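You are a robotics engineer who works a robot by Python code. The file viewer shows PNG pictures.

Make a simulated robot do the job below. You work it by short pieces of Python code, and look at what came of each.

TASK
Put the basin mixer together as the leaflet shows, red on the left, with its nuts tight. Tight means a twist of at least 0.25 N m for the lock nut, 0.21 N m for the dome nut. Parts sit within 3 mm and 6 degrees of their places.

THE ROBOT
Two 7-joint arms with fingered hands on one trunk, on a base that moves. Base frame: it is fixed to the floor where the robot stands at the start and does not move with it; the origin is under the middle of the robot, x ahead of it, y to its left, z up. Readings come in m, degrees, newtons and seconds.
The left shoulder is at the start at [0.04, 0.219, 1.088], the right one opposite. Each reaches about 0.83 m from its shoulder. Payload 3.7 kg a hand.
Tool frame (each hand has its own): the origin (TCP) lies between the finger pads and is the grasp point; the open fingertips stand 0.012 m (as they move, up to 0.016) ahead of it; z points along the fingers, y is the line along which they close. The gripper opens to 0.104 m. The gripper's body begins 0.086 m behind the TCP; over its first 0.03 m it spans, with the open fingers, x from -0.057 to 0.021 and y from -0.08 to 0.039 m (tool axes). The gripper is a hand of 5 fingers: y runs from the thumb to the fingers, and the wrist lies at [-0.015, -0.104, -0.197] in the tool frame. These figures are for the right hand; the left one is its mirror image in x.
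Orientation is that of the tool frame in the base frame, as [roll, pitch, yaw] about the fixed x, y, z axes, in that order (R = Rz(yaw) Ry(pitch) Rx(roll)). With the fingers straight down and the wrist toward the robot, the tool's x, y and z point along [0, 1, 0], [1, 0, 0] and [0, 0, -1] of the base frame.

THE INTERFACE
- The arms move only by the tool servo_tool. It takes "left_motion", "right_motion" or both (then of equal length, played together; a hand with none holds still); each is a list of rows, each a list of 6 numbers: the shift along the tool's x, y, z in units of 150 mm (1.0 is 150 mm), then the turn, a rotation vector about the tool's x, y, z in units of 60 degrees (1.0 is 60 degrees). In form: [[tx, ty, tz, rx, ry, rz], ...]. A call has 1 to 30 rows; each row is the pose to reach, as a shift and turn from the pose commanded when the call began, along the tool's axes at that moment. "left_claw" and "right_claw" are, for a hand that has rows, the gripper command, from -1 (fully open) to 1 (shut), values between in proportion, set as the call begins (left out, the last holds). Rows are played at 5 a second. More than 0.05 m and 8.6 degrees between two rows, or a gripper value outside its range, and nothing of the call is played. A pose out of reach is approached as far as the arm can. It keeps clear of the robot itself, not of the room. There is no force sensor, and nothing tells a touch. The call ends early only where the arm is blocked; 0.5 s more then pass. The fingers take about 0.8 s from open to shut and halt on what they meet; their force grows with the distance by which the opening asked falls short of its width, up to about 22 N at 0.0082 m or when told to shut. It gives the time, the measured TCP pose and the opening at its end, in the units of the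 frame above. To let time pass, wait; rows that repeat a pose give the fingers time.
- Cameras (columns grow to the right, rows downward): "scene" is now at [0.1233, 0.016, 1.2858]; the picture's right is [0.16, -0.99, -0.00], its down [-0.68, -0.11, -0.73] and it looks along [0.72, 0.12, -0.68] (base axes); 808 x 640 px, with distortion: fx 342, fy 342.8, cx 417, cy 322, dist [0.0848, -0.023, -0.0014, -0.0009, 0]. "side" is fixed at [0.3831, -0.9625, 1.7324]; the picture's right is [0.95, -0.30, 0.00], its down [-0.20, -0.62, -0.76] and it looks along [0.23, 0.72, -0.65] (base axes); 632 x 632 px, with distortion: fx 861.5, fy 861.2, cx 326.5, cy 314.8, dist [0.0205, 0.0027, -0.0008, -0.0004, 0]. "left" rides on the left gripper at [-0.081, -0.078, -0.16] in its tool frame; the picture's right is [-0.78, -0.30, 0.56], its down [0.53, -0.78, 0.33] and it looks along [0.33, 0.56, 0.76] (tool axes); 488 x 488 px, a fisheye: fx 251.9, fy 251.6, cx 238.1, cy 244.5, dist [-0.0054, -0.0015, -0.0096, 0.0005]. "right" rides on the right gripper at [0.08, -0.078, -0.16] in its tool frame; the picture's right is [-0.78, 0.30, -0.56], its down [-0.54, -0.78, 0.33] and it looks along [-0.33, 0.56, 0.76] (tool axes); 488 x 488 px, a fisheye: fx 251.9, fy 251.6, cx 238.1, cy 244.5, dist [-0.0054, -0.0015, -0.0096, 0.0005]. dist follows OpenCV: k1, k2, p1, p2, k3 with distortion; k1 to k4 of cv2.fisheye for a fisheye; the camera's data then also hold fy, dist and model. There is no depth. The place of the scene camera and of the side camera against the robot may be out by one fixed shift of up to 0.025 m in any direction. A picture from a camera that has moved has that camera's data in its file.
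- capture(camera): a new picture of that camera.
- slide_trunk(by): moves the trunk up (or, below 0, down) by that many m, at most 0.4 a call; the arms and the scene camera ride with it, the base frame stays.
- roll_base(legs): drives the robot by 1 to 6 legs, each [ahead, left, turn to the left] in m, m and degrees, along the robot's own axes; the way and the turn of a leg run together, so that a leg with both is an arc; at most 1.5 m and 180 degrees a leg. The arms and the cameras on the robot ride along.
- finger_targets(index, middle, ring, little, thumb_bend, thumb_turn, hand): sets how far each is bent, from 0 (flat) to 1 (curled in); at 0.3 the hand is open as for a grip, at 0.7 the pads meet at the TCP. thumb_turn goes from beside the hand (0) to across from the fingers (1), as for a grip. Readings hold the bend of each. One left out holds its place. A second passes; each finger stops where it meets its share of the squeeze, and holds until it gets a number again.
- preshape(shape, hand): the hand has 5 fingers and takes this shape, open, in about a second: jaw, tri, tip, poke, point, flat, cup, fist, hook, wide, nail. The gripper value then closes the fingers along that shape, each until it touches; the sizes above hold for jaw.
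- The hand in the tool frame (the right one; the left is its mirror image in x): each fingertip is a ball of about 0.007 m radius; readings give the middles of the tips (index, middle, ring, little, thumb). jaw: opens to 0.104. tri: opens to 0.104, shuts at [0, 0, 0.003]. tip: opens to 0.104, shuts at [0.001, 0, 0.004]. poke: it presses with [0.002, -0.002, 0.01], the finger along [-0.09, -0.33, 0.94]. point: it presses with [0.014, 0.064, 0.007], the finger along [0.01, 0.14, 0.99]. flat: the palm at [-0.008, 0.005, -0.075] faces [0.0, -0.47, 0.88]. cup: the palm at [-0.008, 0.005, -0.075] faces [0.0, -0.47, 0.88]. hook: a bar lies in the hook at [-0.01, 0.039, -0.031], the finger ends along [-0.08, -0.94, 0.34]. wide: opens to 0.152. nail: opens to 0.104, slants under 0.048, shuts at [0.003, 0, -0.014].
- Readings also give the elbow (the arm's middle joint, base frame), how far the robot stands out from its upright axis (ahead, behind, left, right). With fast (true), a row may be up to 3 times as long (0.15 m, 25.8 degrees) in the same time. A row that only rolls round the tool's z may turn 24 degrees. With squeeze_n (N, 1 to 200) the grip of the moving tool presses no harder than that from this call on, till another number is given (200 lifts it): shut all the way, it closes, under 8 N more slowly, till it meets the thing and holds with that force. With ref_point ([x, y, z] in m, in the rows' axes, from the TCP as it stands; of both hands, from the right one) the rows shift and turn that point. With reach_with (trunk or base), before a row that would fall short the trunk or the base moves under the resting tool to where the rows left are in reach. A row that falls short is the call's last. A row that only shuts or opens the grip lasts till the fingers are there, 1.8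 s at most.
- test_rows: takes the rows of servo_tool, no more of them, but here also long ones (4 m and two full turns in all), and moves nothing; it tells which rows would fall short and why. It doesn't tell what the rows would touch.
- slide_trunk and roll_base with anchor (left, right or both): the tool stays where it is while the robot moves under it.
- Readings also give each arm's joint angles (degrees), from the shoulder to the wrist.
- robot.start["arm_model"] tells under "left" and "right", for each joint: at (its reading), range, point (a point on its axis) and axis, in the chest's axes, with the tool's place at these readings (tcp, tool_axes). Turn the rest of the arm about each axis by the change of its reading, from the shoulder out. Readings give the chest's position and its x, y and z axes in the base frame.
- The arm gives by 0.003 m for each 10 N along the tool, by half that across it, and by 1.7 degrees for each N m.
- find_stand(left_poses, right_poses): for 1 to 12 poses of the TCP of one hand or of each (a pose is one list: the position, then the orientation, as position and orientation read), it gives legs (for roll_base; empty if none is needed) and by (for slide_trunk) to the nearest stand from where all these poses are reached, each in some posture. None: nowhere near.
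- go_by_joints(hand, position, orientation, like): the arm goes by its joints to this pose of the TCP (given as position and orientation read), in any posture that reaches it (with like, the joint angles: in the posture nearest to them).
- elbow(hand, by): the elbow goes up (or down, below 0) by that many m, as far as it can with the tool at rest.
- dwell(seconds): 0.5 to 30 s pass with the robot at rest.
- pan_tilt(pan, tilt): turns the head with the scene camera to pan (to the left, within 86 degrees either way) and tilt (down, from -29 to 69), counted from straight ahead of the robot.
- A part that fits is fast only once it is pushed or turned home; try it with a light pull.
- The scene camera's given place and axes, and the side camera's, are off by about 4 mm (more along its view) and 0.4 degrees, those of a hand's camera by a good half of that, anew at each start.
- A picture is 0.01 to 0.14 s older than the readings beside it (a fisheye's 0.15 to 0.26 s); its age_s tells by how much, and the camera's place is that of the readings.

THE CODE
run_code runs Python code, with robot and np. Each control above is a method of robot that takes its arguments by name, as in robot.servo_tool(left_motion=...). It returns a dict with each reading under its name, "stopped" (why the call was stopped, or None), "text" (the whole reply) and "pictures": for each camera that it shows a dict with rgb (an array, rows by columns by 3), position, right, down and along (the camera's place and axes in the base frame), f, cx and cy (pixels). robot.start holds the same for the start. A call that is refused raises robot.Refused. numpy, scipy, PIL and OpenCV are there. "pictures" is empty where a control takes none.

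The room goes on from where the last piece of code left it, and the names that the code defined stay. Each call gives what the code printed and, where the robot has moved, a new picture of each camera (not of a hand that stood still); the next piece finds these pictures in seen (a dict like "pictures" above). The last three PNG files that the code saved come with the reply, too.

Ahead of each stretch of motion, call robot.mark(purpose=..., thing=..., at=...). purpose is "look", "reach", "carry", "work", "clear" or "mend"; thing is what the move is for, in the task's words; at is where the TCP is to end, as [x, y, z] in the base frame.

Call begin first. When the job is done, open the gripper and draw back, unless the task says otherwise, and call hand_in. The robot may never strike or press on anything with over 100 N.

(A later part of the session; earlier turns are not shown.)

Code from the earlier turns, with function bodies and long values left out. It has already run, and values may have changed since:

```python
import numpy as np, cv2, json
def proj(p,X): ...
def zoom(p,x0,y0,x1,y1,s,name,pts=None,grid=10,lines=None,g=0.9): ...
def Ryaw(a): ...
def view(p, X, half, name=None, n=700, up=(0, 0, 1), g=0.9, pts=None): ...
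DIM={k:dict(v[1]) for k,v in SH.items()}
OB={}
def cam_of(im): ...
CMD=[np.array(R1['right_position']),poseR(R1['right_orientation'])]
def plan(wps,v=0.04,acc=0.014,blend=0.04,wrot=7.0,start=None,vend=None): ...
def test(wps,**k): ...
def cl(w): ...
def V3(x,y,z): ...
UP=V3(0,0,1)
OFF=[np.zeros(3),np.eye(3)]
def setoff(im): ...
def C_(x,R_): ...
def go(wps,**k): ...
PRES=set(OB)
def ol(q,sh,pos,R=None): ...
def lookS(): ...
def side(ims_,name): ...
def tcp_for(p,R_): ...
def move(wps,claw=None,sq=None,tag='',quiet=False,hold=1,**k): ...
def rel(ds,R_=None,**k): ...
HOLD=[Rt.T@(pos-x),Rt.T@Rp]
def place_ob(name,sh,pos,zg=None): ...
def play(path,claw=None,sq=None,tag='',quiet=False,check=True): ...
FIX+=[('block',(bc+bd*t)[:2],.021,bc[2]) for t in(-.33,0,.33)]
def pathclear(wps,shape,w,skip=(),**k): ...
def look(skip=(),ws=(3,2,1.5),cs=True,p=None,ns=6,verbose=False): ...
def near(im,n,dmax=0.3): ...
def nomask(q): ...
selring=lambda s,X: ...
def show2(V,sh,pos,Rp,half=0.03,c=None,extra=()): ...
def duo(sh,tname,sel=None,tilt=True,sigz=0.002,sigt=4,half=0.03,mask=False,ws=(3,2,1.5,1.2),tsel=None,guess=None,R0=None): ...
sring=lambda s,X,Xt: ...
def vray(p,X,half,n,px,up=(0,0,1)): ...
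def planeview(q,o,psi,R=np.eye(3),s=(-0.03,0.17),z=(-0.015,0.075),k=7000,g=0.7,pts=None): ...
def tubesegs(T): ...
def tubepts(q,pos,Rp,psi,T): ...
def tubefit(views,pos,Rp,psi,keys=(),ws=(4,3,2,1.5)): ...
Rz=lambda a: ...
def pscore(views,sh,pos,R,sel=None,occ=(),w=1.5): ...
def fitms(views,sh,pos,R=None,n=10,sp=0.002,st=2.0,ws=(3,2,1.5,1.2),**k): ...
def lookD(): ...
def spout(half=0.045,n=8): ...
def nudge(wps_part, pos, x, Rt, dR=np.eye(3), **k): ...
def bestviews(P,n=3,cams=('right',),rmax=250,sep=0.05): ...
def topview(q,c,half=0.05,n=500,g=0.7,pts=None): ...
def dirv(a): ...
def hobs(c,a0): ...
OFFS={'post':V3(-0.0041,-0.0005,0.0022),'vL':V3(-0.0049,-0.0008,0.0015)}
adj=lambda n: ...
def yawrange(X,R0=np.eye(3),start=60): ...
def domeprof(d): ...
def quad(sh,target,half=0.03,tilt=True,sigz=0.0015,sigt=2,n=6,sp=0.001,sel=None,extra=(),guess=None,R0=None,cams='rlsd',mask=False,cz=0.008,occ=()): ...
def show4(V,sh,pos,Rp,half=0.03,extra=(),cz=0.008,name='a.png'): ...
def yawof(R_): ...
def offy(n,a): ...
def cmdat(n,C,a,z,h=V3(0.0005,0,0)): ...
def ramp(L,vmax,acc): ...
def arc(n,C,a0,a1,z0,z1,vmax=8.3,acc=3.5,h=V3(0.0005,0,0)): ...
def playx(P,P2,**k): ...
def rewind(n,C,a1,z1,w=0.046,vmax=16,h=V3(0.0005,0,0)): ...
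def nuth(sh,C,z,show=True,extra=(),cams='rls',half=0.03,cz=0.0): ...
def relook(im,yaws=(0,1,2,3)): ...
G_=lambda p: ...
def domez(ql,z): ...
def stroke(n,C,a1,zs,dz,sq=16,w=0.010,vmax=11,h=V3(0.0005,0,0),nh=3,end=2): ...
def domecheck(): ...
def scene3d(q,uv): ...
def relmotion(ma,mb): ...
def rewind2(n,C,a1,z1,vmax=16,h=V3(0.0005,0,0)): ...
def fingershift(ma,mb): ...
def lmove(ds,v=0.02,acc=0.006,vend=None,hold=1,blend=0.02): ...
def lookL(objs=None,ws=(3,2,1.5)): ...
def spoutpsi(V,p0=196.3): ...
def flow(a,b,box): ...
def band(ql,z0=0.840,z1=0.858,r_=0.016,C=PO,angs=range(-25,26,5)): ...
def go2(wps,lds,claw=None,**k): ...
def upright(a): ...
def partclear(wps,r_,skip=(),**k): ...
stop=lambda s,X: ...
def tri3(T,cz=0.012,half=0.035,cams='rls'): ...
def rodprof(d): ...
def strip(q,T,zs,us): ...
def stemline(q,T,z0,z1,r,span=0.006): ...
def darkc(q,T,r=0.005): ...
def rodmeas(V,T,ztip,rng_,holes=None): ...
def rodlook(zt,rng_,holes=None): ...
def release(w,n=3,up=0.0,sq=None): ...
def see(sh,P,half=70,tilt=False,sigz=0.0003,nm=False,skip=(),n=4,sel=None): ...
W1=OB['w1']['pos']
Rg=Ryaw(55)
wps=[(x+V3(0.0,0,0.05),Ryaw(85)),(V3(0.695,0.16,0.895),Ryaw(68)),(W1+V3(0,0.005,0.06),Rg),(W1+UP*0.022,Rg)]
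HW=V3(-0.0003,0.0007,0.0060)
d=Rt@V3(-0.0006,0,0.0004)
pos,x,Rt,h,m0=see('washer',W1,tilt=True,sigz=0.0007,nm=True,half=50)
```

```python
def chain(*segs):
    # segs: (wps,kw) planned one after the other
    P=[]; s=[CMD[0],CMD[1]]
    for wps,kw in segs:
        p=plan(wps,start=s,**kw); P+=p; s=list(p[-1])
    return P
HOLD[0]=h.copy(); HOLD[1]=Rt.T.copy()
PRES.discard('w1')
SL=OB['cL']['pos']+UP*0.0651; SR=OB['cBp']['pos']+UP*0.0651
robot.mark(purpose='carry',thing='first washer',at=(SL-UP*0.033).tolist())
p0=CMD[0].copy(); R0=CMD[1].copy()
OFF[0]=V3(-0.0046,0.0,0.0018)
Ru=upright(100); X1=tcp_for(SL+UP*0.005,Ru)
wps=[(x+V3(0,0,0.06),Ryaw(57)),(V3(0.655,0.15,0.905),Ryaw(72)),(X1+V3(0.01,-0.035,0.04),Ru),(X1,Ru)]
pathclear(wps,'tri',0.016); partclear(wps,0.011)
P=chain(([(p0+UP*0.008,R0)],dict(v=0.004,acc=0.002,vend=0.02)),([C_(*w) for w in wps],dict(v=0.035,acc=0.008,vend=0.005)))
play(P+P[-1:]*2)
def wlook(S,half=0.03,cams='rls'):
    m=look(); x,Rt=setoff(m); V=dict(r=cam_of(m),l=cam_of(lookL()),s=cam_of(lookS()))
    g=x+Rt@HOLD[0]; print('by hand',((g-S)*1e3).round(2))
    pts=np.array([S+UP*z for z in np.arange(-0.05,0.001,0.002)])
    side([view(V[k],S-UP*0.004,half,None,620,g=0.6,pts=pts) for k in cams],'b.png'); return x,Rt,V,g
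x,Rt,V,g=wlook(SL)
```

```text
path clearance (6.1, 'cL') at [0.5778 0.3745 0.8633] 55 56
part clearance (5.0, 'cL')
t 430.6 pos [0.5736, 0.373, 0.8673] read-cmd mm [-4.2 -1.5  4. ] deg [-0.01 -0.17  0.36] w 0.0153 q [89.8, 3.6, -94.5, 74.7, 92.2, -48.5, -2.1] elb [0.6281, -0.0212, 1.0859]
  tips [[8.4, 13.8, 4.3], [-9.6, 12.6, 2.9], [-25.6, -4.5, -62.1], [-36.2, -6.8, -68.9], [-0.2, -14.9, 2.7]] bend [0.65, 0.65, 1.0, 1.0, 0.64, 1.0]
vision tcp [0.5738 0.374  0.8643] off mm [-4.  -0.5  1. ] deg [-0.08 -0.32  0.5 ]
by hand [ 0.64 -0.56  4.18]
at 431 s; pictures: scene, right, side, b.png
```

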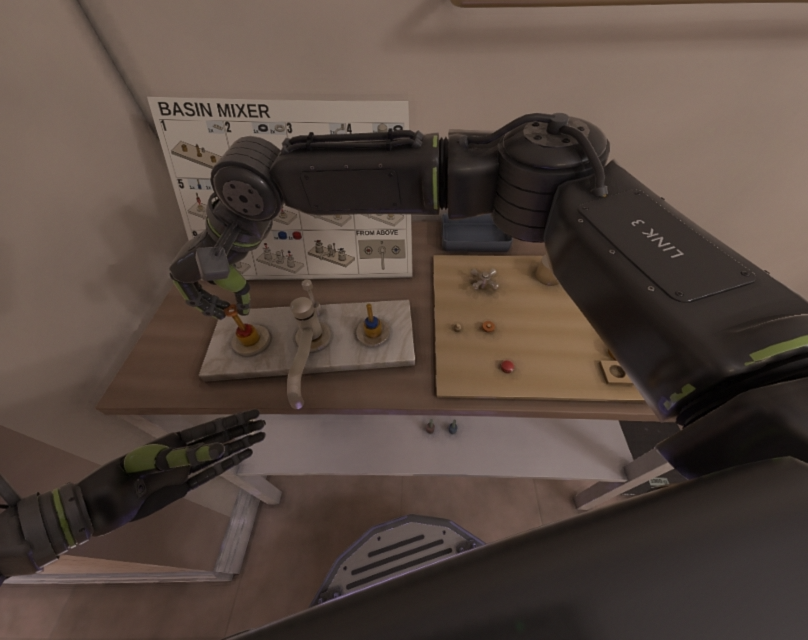

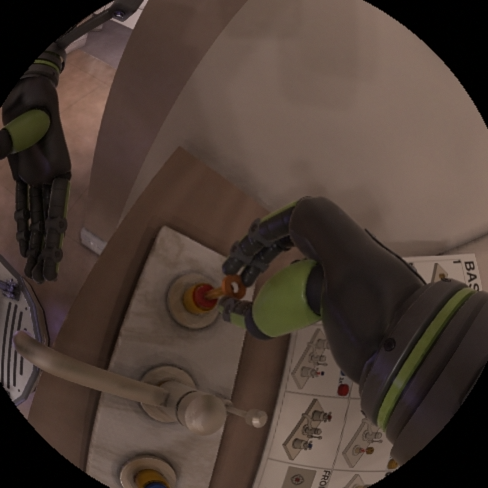

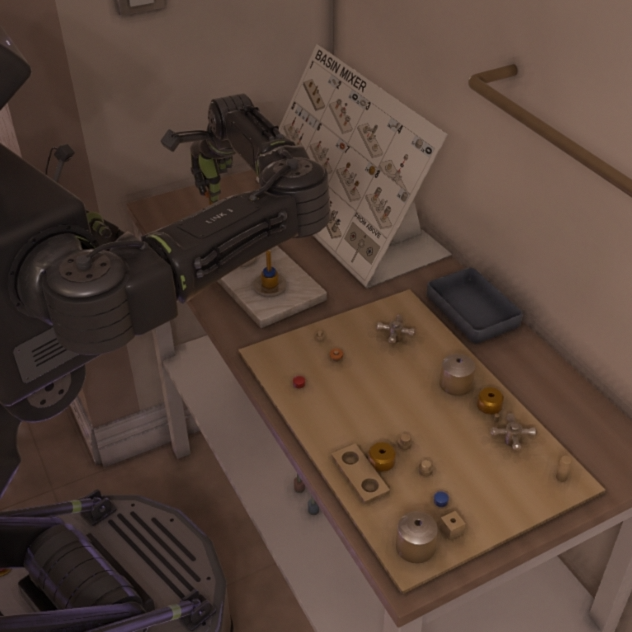

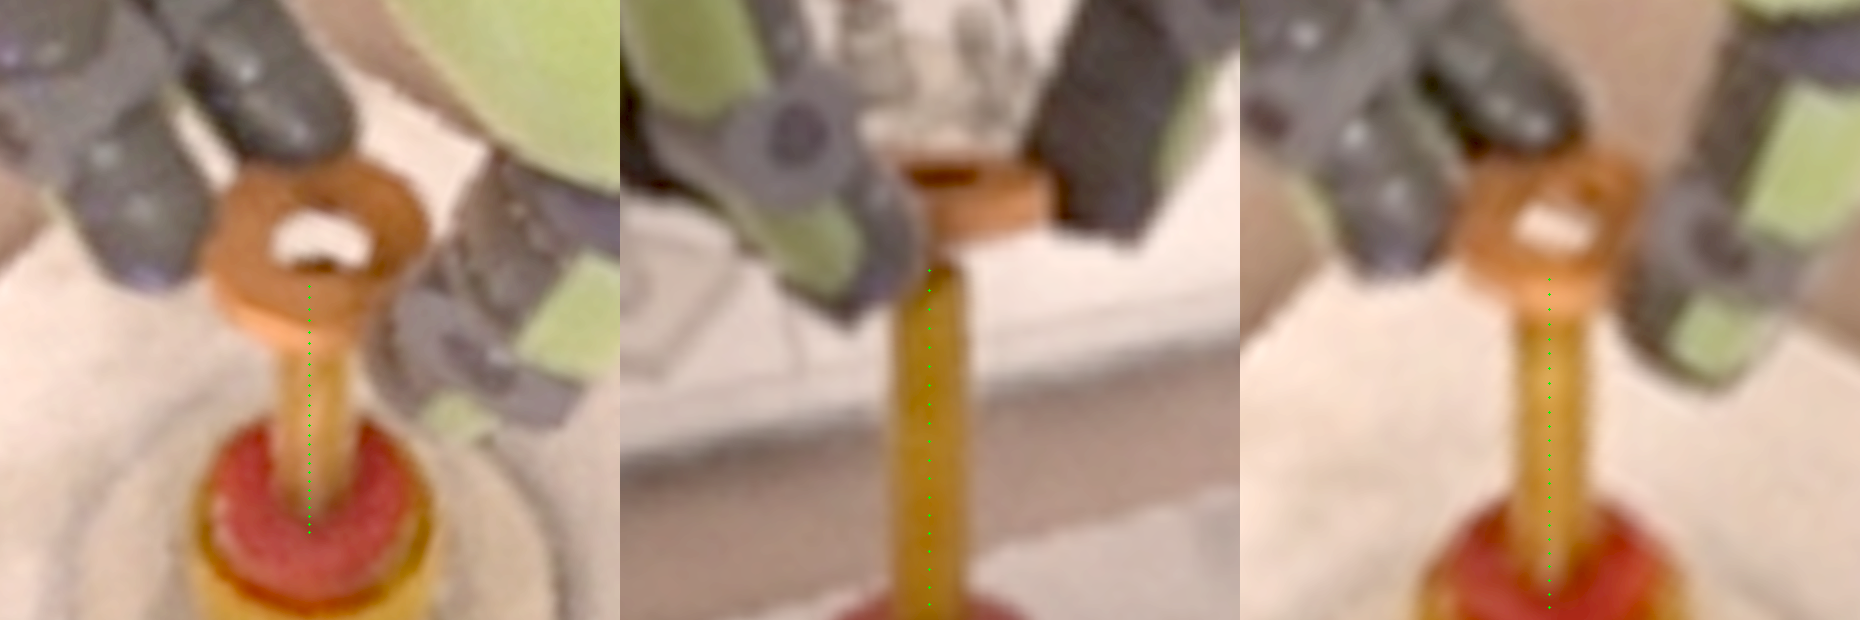

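```python
def stemtop(V,S,rng_,r=0.0038):
    A=[];b=[];c=[]
    for k,(z0,z1) in rng_.items():
        rt,u,sl,s=stemline(V[k],S,z0,z1,r,span=0.003); print(k,rt.round(2),'top %.2f lean %.1f'%(u*1e3,np.degrees(sl))); A.append(rt); b.append(u); c.append(sl)
    A=np.array(A); d=np.linalg.lstsq(A,np.array(b),rcond=None)[0]; t=np.linalg.lstsq(A,np.array(c),rcond=None)[0]
    print('spindle top off',(d*1e3).round(2),'lean',np.degrees(t).round(1)); return S+np.r_[d,0]
St=stemtop(V,SL,dict(r=(-0.034,-0.014),l=(-0.034,-0.004),s=(-0.034,-0.008)))
pos,Rp=fitms([nomask(V[k]) for k in 'rls'],'washer',g,n=16,sp=0.001,st=4,tilt=True,sigz=0.0015,sigt=8,sigxy=0.003,ws=(2.5,2,1.5,1.2))
print('washer-top',((pos-St)*1e3).round(2),'in tool',(Rt.T@(pos-x)*1e3).round(1))
show4(V,'washer',pos,Rp,0.02,(),0.002)
```

```text
r [ 0.82 -0.57] top 0.52 lean 1.0
l [-0.25 -0.97] top -0.07 lean -0.2
s [ 0.78 -0.62] top 0.39 lean 0.8
spindle top off [ 0.52 -0.06] lean [ 1.1 -0.1]
  score 124 [0.5746 0.3758 0.8594] [4.9 0.2]
  score 123 [0.5746 0.3759 0.8595] [ 4.5 -0.4]
  score 123 [0.5746 0.3758 0.8596] [ 4.  -0.2]
washer-top [-0.41 -0.82  5.15] in tool [-1.1  1.7  4.9]
at 431 s; pictures: a.png
```

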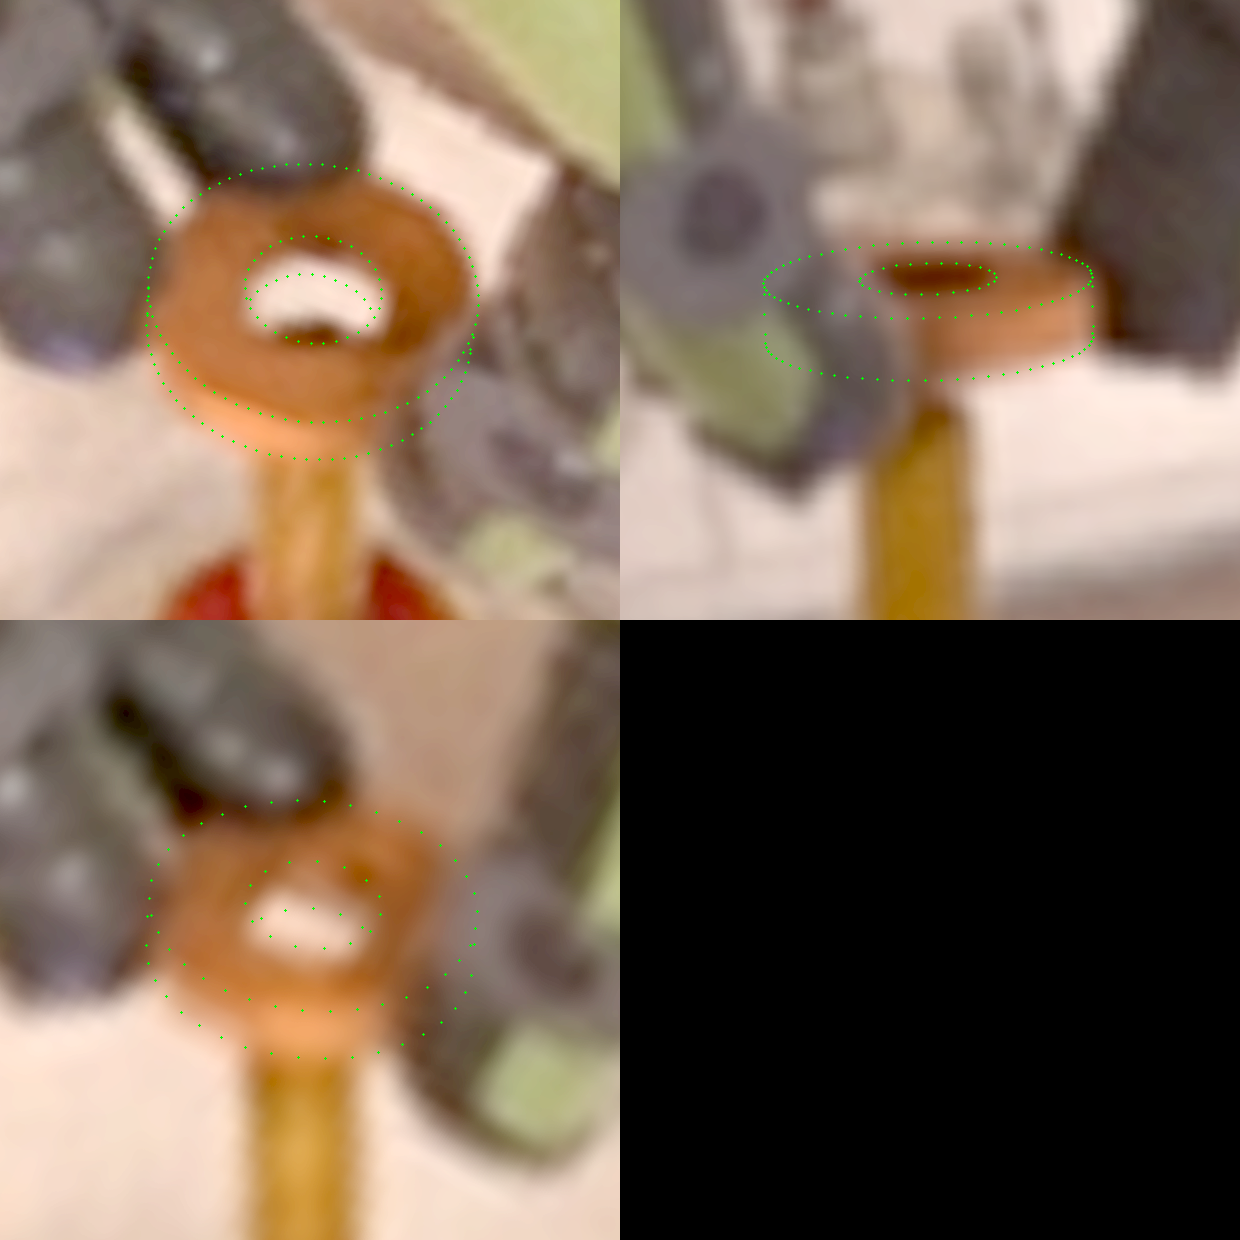

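```python
HOLD[0]=Rt.T@(pos-x); HOLD[1]=Rt.T@Rp
rel([V3(0.0002,0.0006,-0.002),V3(0.0002,0.0006,-0.0105)],v=0.0025,acc=0.001,blend=0.001,hold=2)
x,Rt,V,g=wlook(St)
```

```text
t 432.5 pos [0.5738, 0.3738, 0.8552] read-cmd mm [-4.2 -1.3  2.4] deg [-0.01 -0.17  0.36] w 0.0153 q [88.6, 3.4, -95.0, 74.2, 91.4, -47.7, -2.4] elb [0.6261, -0.0193, 1.08]
  tips [[8.4, 13.8, 4.3], [-9.0, 12.9, 4.2], [-25.6, -4.5, -62.1], [-36.2, -6.8, -68.9], [-0.2, -14.9, 2.7]] bend [0.65, 0.65, 1.0, 1.0, 0.64, 1.0]
vision tcp [0.5735 0.374  0.854 ] off mm [-4.5 -1.1  1.2] deg [-0.06 -0.34  0.52]
by hand [-0.71 -0.76 -5.14]
at 433 s; pictures: scene, right, side, b.png
```

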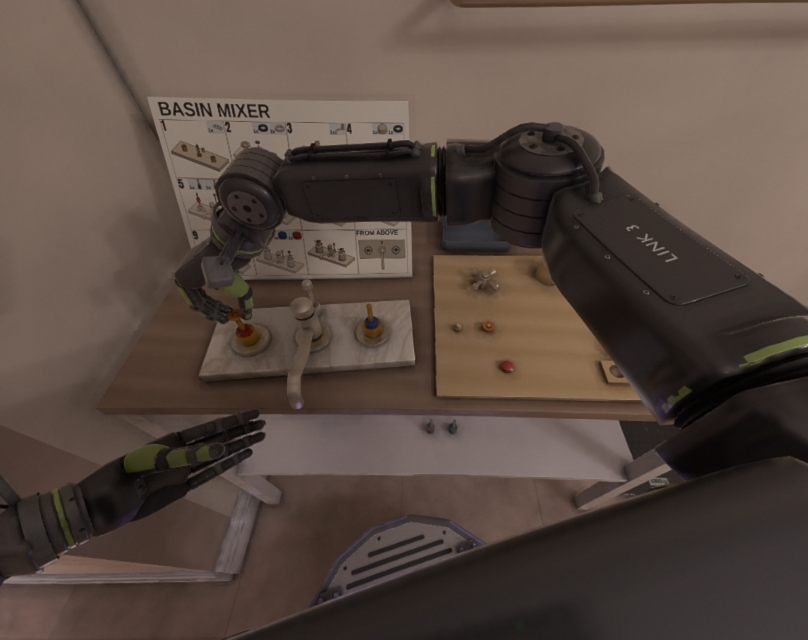

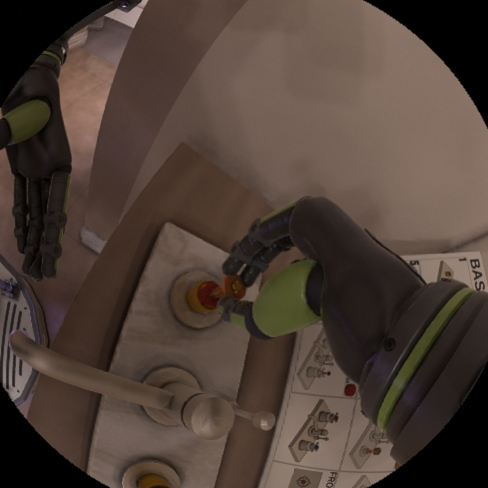

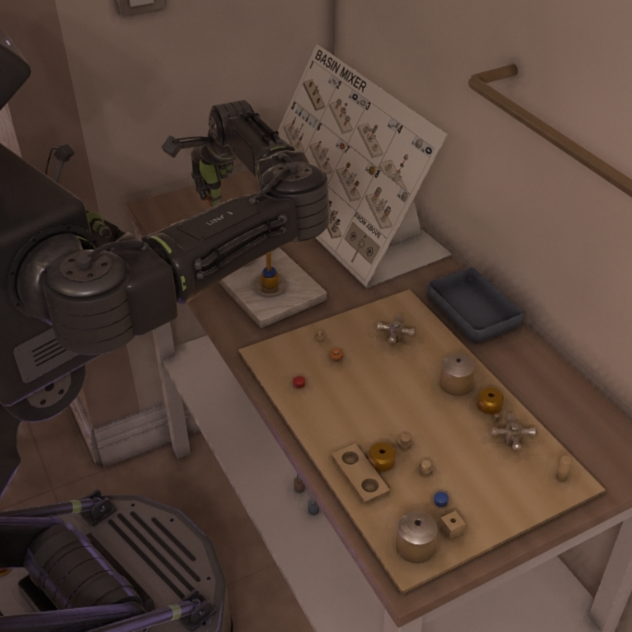

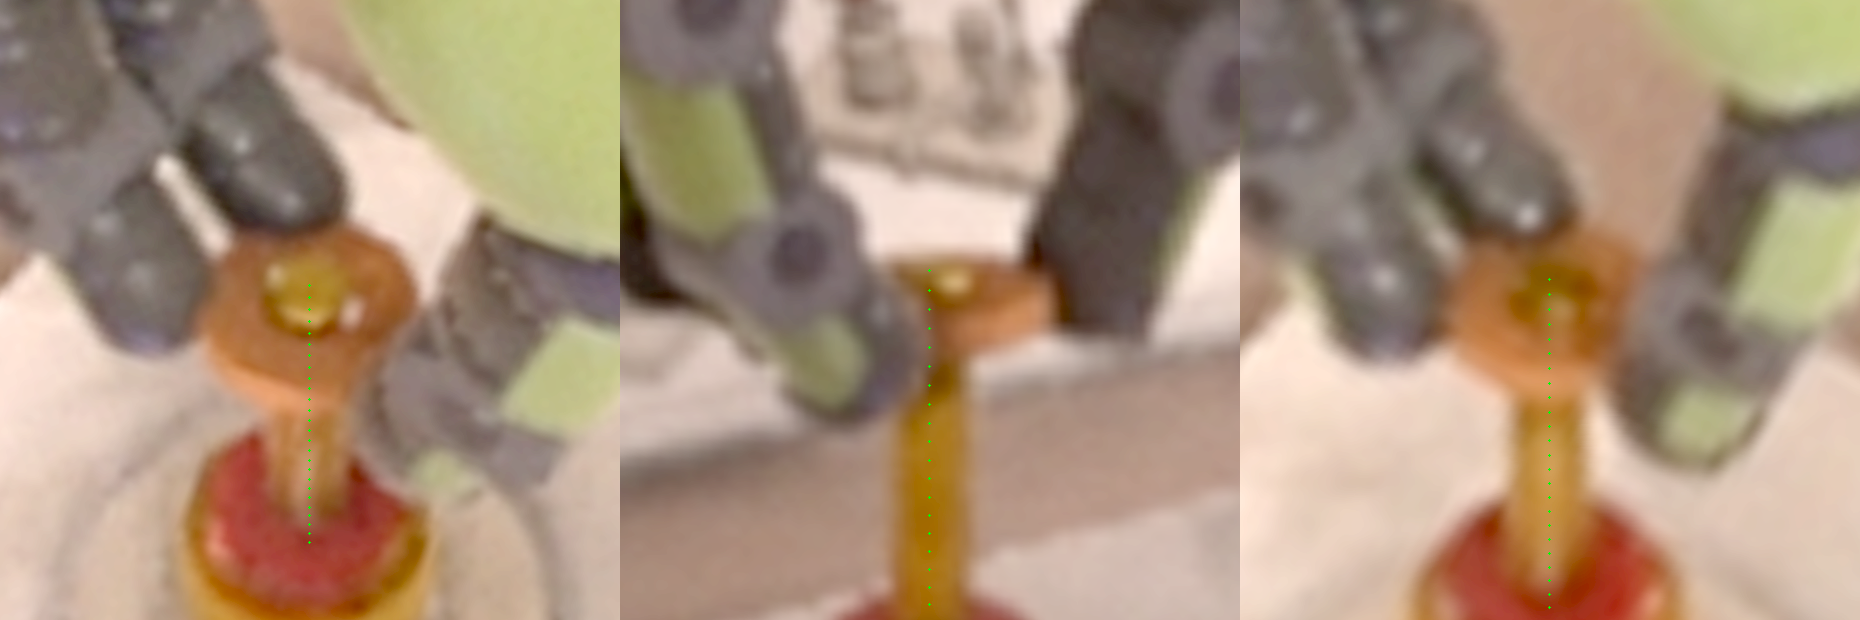

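```python
rel([V3(0.0003,0.0008,-0.008),V3(0.0002,0.0009,-0.0325)],v=0.008,acc=0.003,blend=0.004,hold=2)
x,Rt,V,g=wlook(St-UP*0.025)
```

```text
t 434.6 pos [0.5736, 0.3768, 0.8262] read-cmd mm [-4.6  0.8  5.9] deg [ 0.22 -0.34  0.46] w 0.0139 q [85.3, 2.7, -96.1, 72.7, 89.1, -45.4, -3.1] elb [0.6248, -0.0153, 1.0633]
  tips [[8.4, 13.8, 4.3], [-9.8, 11.6, 1.9], [-25.1, -5.0, -62.4], [-36.8, -5.2, -68.8], [-0.2, -14.9, 2.7]] bend [0.64, 0.67, 1.0, 1.0, 0.64, 1.0]
vision tcp [0.5737 0.3759 0.8242] off mm [-4.6 -0.1  3.8] deg [ 0.19 -0.26  0.28]
by hand [ -0.59   1.15 -10.01]
at 435 s; pictures: scene, right, side, b.png
```

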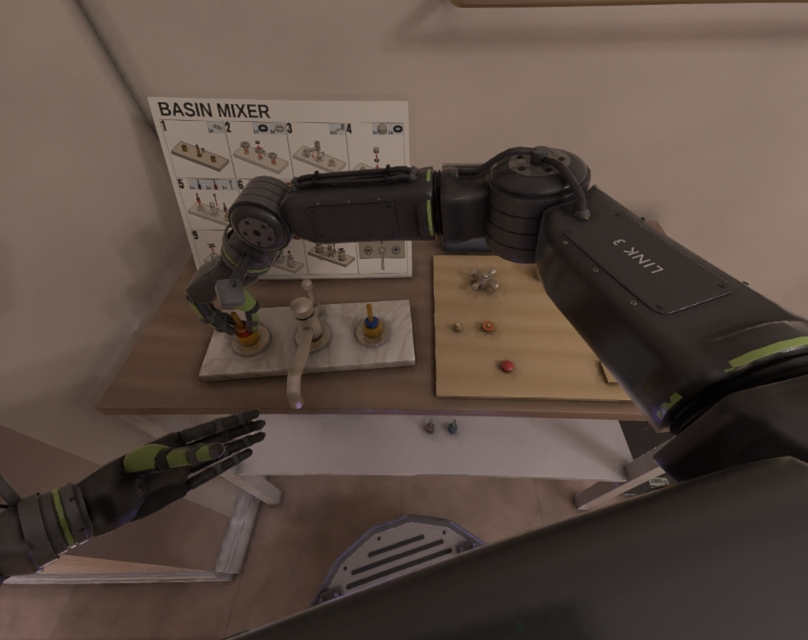

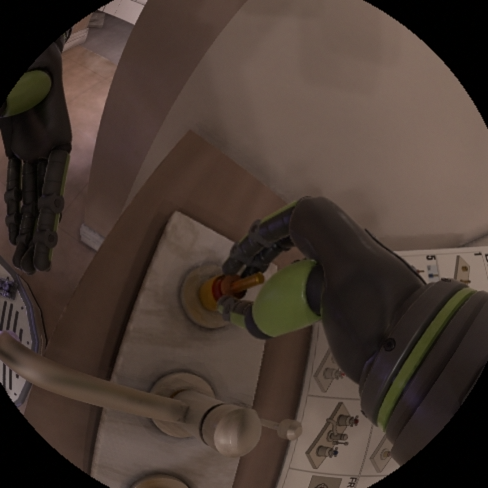

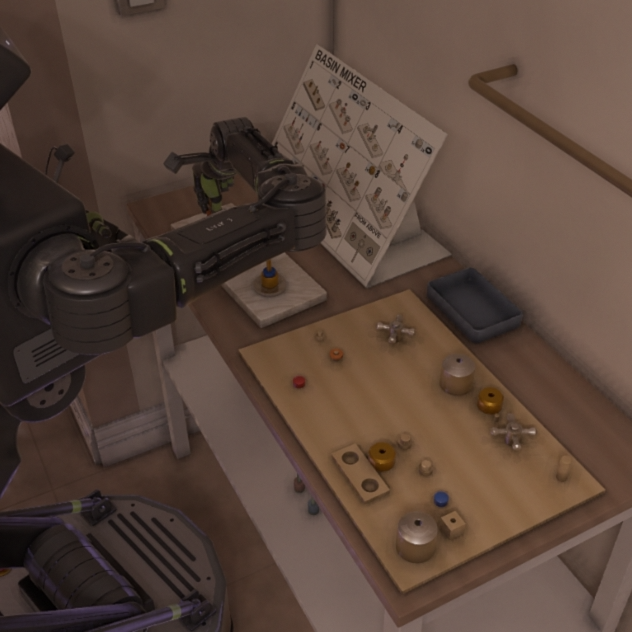

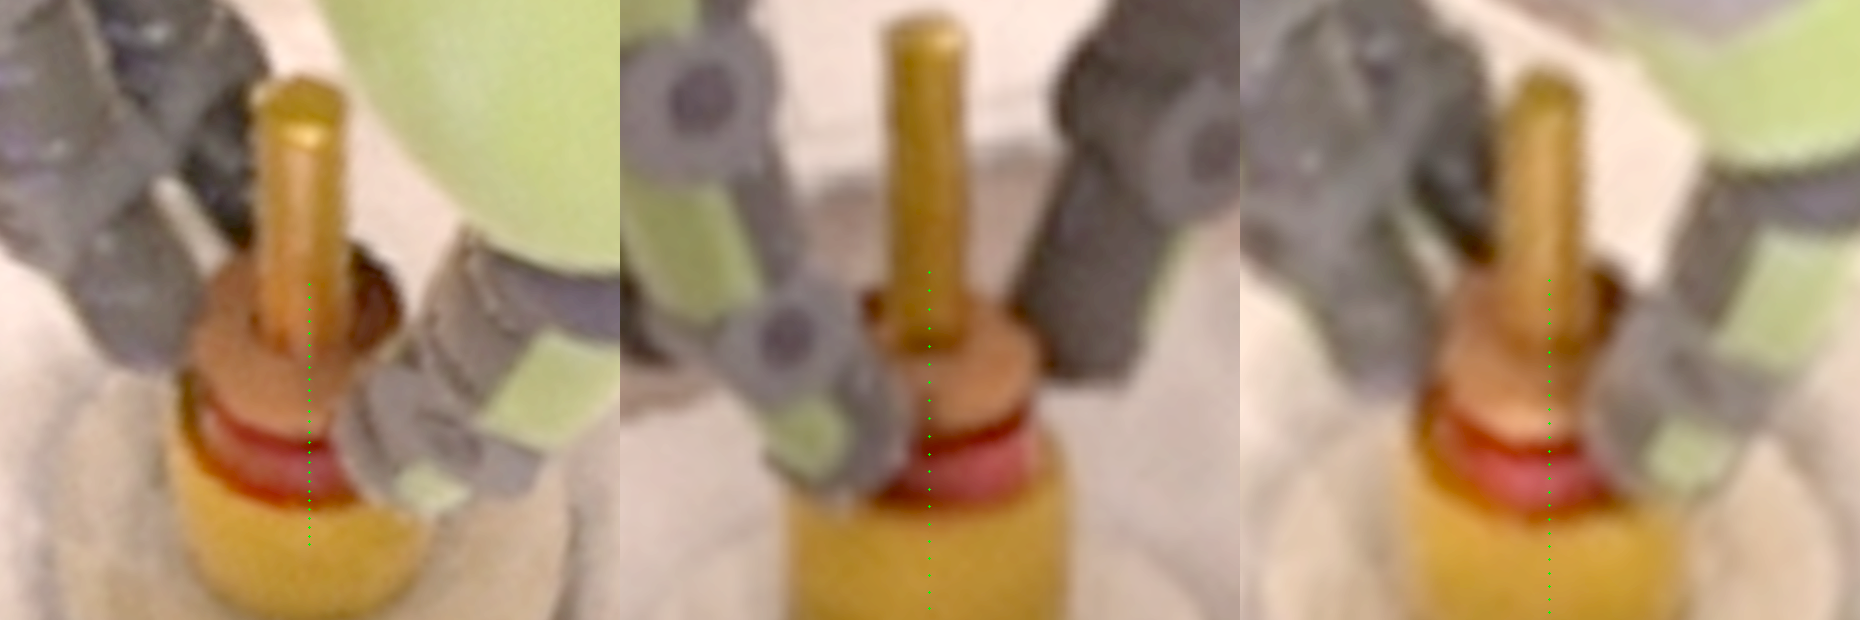

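```python
robot.mark(purpose='clear',thing='first washer',at=(x+UP*0.05).tolist())
release(0.036,n=4,up=0.003)
x,Rt,V,g=wlook(St-UP*0.025)
```

```text
vision tcp [0.573  0.3747 0.8238] off mm [-5.3 -1.3  0.4] deg [-0.09 -0.16  0.47]
by hand [ -1.3   -0.12 -10.4 ]
at 436 s; pictures: scene, right, side, b.png
```

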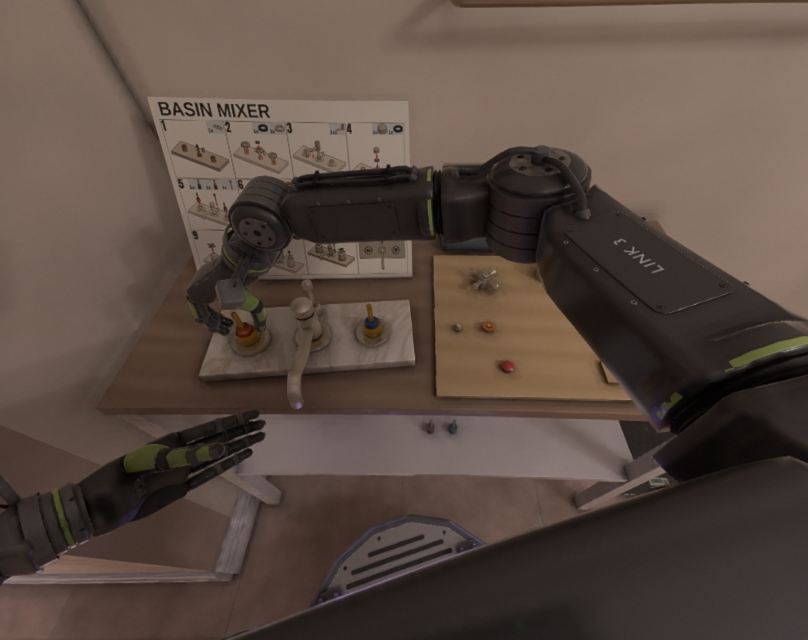

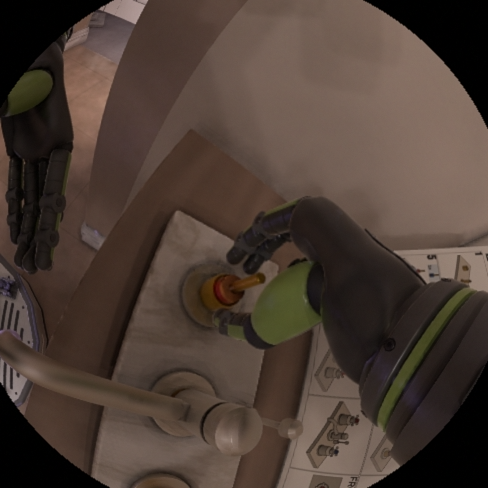

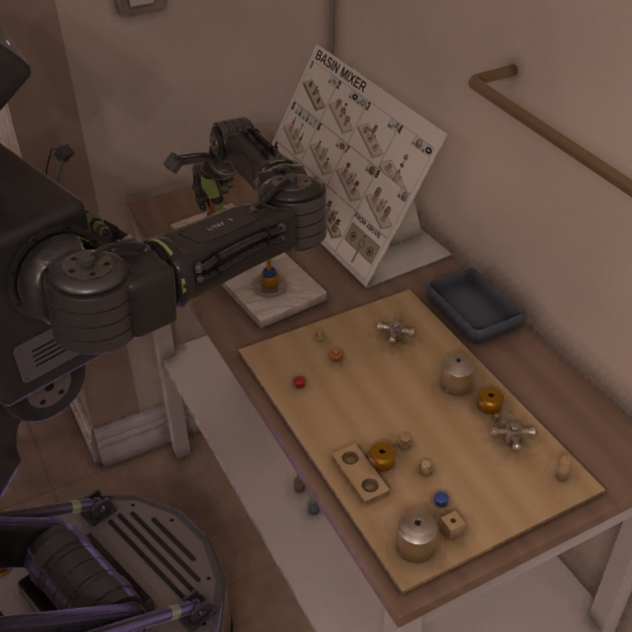

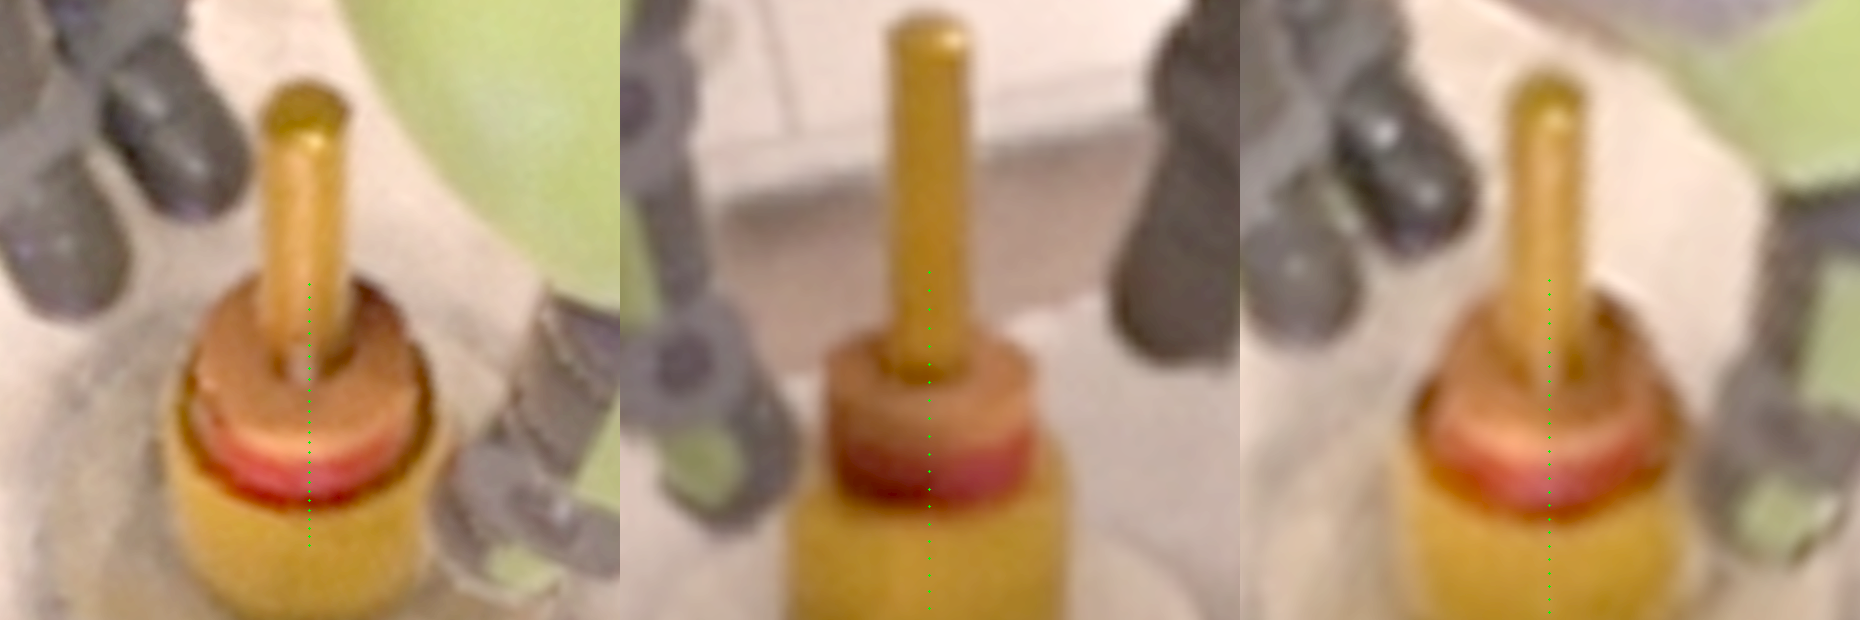

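```python
place_ob('wL','washer',[0.5748,0.3768,0.815]); OFFS['vL']=V3(-0.0047,-0.0008,0.001)
FIX.append(('pegW1',W1[:2].copy(),0.006,0.781))
W2=OB['w2']['pos']; Rg=Ryaw(55)
xs=x.copy(); OFF[0]=V3(-0.0047,-0.001,0.001); OFF[1]=Rz(0.55)
wps=[C_(xs+V3(0,0,0.08),Ryaw(98)),C_(V3(0.66,0.14,0.90),Ryaw(72))]
OFF[0]=V3(-0.0015,-0.0018,0.0014)
wps+=[C_(W2+V3(0,0.008,0.06),Rg),C_(W2+UP*0.021,Rg)]
pathclear([(p+OFF[0],OFF[1]@R_) for p,R_ in wps],'tri',0.036,skip=('cL','wL','vL'))
robot.mark(purpose='reach',thing='second washer',at=(W2+UP*0.0065).tolist())
move(wps,hold=2,blend=0.035)
pos,x,Rt,h,m0=see('washer',W2)
```

```text
path clearance (9.1, 'w2') at [ 0.693  -0.0142  0.7946] 64 65
t 440.3 pos [0.6917, -0.0159, 0.7972] read-cmd mm [-1.3 -1.7  2.6] deg [ 0.3  -0.09  0.55] w 0.0354 q [85.8, 73.5, -106.4, 125.0, 54.1, -42.1, 38.4] elb [0.5757, -0.3822, 1.0784]
  tips [[9.1, 25.2, 4.1], [-8.8, 24.7, 4.3], [-24.6, -7.4, -56.4], [-36.8, -7.7, -62.3], [0.5, -26.0, 3.1]] bend [0.56, 0.56, 0.95, 0.96, 0.56, 1.0]
vision tcp [ 0.69   -0.0162  0.7969] off mm [-3.  -2.   2.3] deg [0.15 0.   0.54]
  score 71 [ 0.6917 -0.016   0.7751] [-0.  0.]
  score 71 [ 0.6917 -0.016   0.7751] [-0.  0.]
  score 71 [ 0.6917 -0.016   0.7751] [-0.  0.]
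in tool [-1.3  1.  21.8]
at 440 s; pictures: scene, right, side, a.png
```

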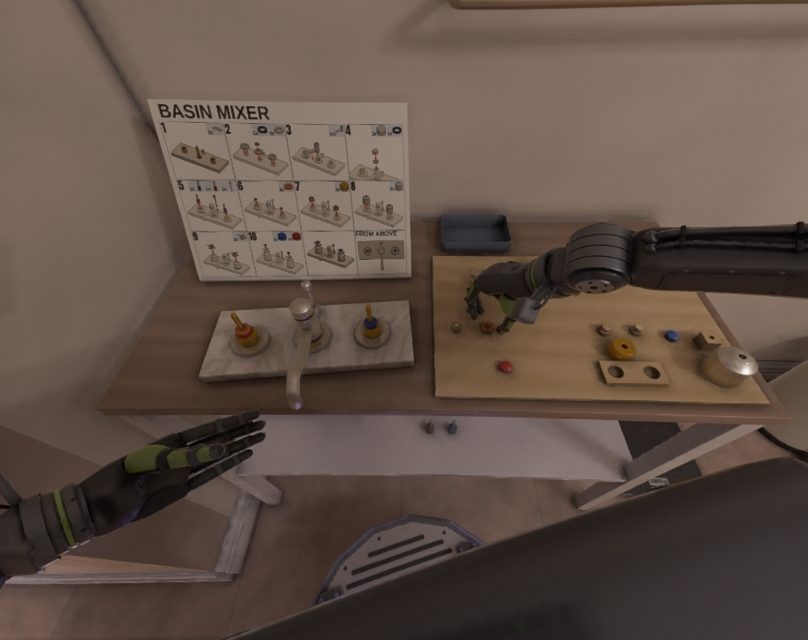

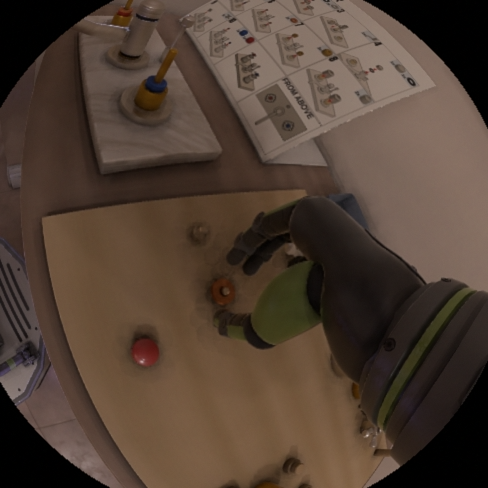

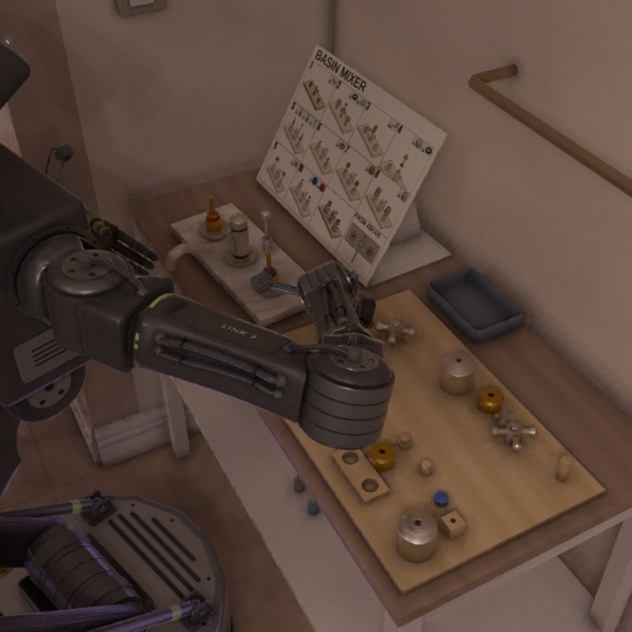

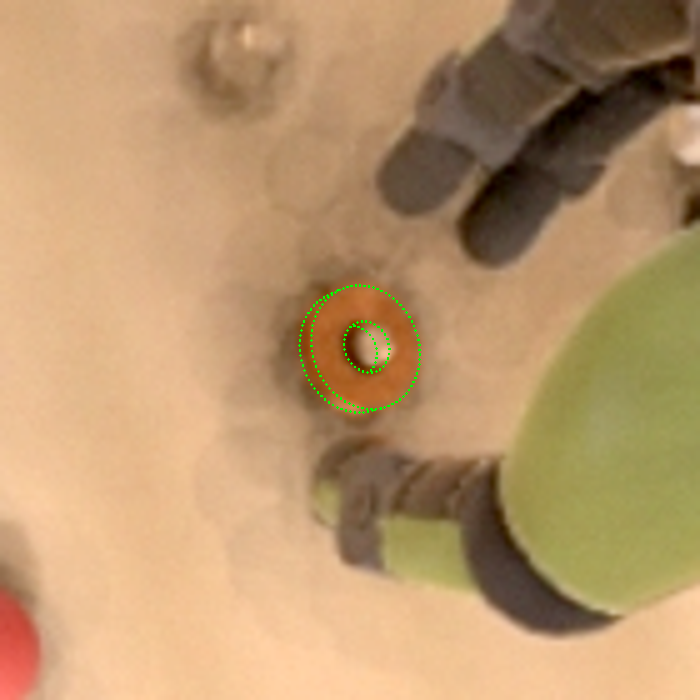

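```python
DIM['washer']['ri']=4.8
HW=V3(-0.0007,0.0012,0.0058)
d=Rt@(h-HW); d[1]-=0.0004; print(d)
rel([d],v=0.007,acc=0.003,hold=2)
pos,x,Rt,h,m0=see('washer',W2)
e=h-HW
if np.abs(e[:2]).max()<0.002 and abs(e[2])<0.0015:
    play([(CMD[0]+Rt@(e*V3(.6,.6,1)),CMD[1])]*3,claw=cl(0.008),sq=5)
    pos,x,Rt,h,m0=see('washer',W2,tilt=True,sigz=0.0007,nm=True,half=50)
```

```text
[ 0.0004 -0.0008 -0.016 ]
t 441.8 pos [0.6895, -0.015, 0.782] read-cmd mm [-3.9  0.   3.4] deg [ 0.3  -0.09  0.55] w 0.0354 q [83.2, 72.6, -106.8, 123.7, 50.7, -40.3, 40.2] elb [0.5812, -0.3765, 1.0721]
  tips [[9.1, 25.2, 4.1], [-8.8, 24.7, 4.3], [-24.6, -7.4, -56.4], [-36.8, -7.7, -62.3], [0.5, -26.0, 3.1]] bend [0.56, 0.56, 0.95, 0.96, 0.56, 1.0]
vision tcp [ 0.6913 -0.0151  0.7801] off mm [-2.1 -0.   1.5] deg [0.11 0.02 0.55]
  score 79 [ 0.6915 -0.016   0.7751] [-0. -0.]
  score 79 [ 0.6915 -0.016   0.7751] [-0. -0.]
  score 79 [ 0.6915 -0.016   0.775 ] [-0. -0.]
in tool [-0.7 -0.7  5. ]
t 442.9 pos [0.6906, -0.0151, 0.7806] read-cmd mm [-2.1  0.9  1.3] deg [ 0.3  -0.09  0.55] w 0.0142 q [83.3, 72.8, -106.8, 123.7, 51.0, -40.3, 39.9] elb [0.5818, -0.3806, 1.0742]
  tips [[8.2, 13.5, 3.9], [-9.2, 12.8, 4.6], [-25.0, -7.2, -59.6], [-35.9, -8.7, -64.5], [-0.8, -15.8, 2.9]] bend [0.65, 0.66, 0.97, 0.98, 0.63, 1.0]
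vision tcp [ 0.6914 -0.0153  0.7805] off mm [-1.3  0.7  1.2] deg [0.15 0.03 0.54]
  score 55 [ 0.6925 -0.0155  0.7753] [-2.6  1.5]
  score 55 [ 0.6926 -0.0153  0.7752] [-3.3  2.9]
  score 55 [ 0.6925 -0.0154  0.7753] [-2.4  0.1]
in tool [-1.   0.4  5.2]
at 443 s; pictures: scene, right, side, a.png
```

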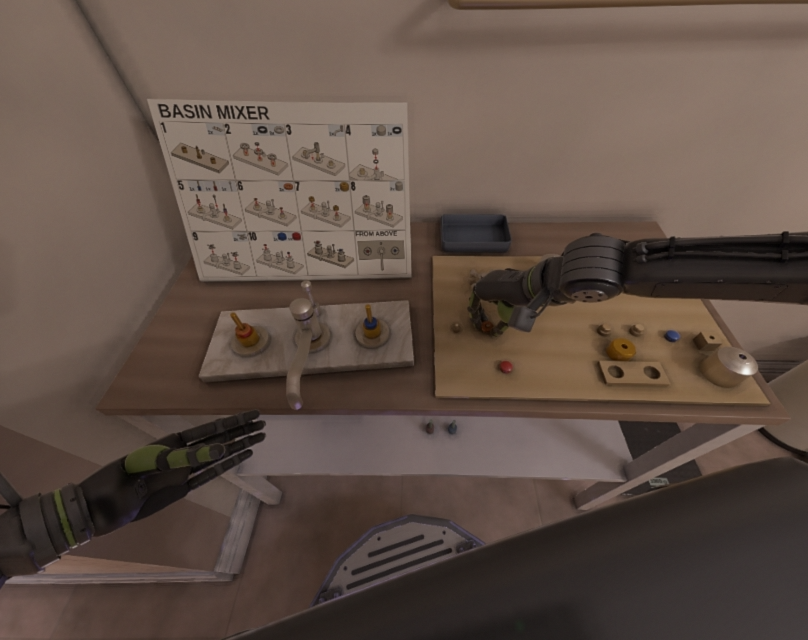

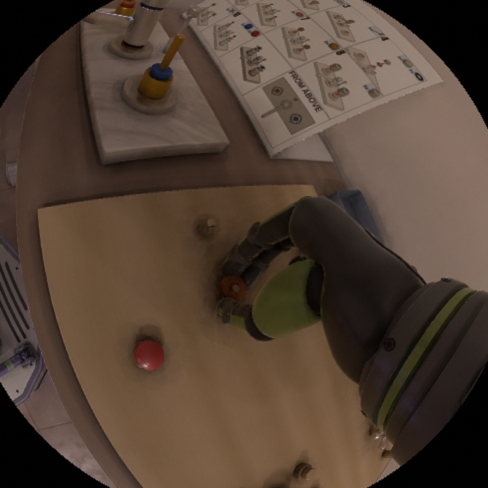

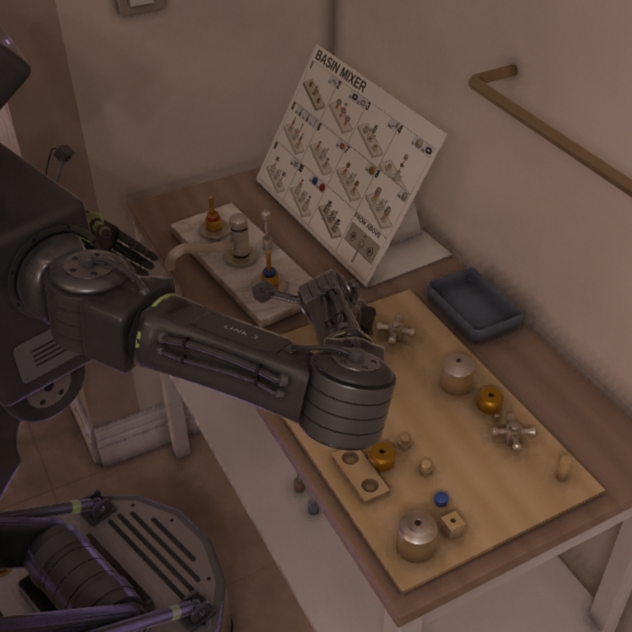

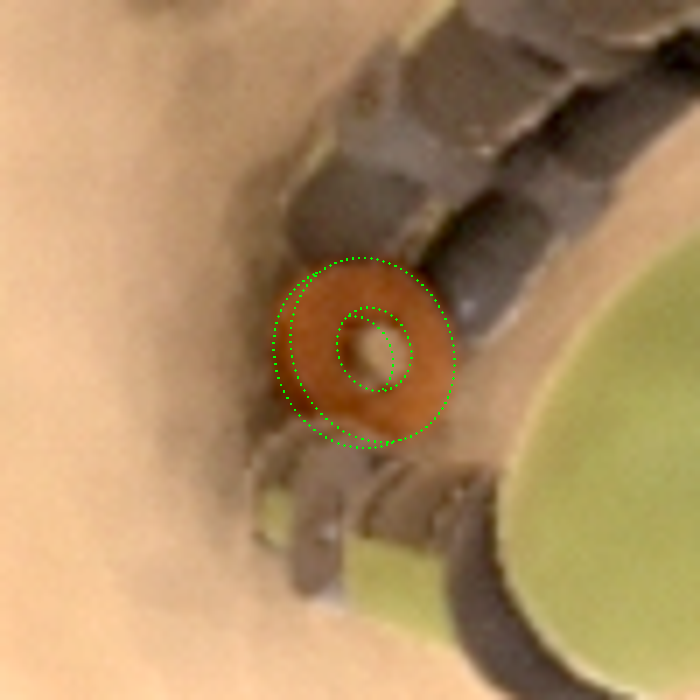

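```python
HOLD[0]=V3(-0.0009,0.0006,0.0050); HOLD[1]=Rt.T.copy()
PRES.discard('w2'); FIX.append(('pegW2',W2[:2].copy(),0.006,0.781))
robot.mark(purpose='carry',thing='second washer',at=(SR-UP*0.03).tolist())
p0=CMD[0].copy(); R0=CMD[1].copy()
OFF[0]=V3(-0.0033,-0.0002,0.0012)
Ru=upright(60); X1=tcp_for(SR+UP*0.005,Ru)
wps=[(x+V3(0,0,0.05),Ryaw(55)),(X1+V3(0.012,-0.04,0.035),Ru),(X1,Ru)]
pathclear(wps,'tri',0.016,skip=('pegW2',)); partclear(wps,0.011)
P=chain(([(p0+UP*0.008,R0)],dict(v=0.004,acc=0.002,vend=0.02)),([C_(*w) for w in wps],dict(v=0.03,acc=0.008,vend=0.005)))
play(P+P[-1:]*2)
x,Rt,V,g=wlook(SR)
St=stemtop(V,SR,dict(r=(-0.034,-0.014),l=(-0.034,-0.004),s=(-0.034,-0.008)))
pos,Rp=fitms([nomask(V[k]) for k in 'rls'],'washer',g,n=16,sp=0.001,st=4,tilt=True,sigz=0.0015,sigt=8,sigxy=0.003,ws=(2.5,2,1.5,1.2))
print('washer-top',((pos-St)*1e3).round(2),'in tool',(Rt.T@(pos-x)*1e3).round(1))
show4(V,'washer',pos,Rp,0.02,(),0.002)
```

```text
path clearance (3.2, 'pegW2') at [ 0.693  -0.0159  0.7848] 0 35
part clearance (-1.3, 'pegW2')
t 447.9 pos [0.6313, 0.1809, 0.8673] read-cmd mm [-4.2 -0.4  4.2] deg [0.24 0.2  0.34] w 0.0098 q [93.2, 37.1, -99.9, 117.6, 57.2, -58.7, 58.9] elb [0.6615, -0.2006, 1.1069]
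  tips [[8.8, 12.1, 5.3], [-8.2, 11.9, 4.3], [-24.8, -6.1, -62.9], [-36.9, -7.2, -69.0], [-0.4, -16.9, 3.3]] bend [0.65, 0.65, 1.0, 1.0, 0.65, 1.0]
vision tcp [0.632  0.1806 0.8649] off mm [-3.5 -0.7  1.8] deg [0.27 0.14 0.46]
by hand [-0.19 -0.49  5.62]
r [ 0.27 -0.96] top 0.84 lean 3.2
l [-0.66 -0.75] top -0.90 lean -1.2
s [ 0.41 -0.91] top 0.12 lean 0.6
spindle top off [ 1.28 -0.03] lean [ 2.6 -1. ]
  score 127 [0.6342 0.1805 0.858 ] [-6.7  6.9]
  score 125 [0.634  0.1805 0.8582] [-5.8  6.3]
  score 121 [0.633  0.1803 0.8595] [-1.9  1.7]
washer-top [-0.43 -0.68  3.74] in tool [-1.9  0.9  6.9]
at 448 s; pictures: scene, right, side, b.png, a.png
```

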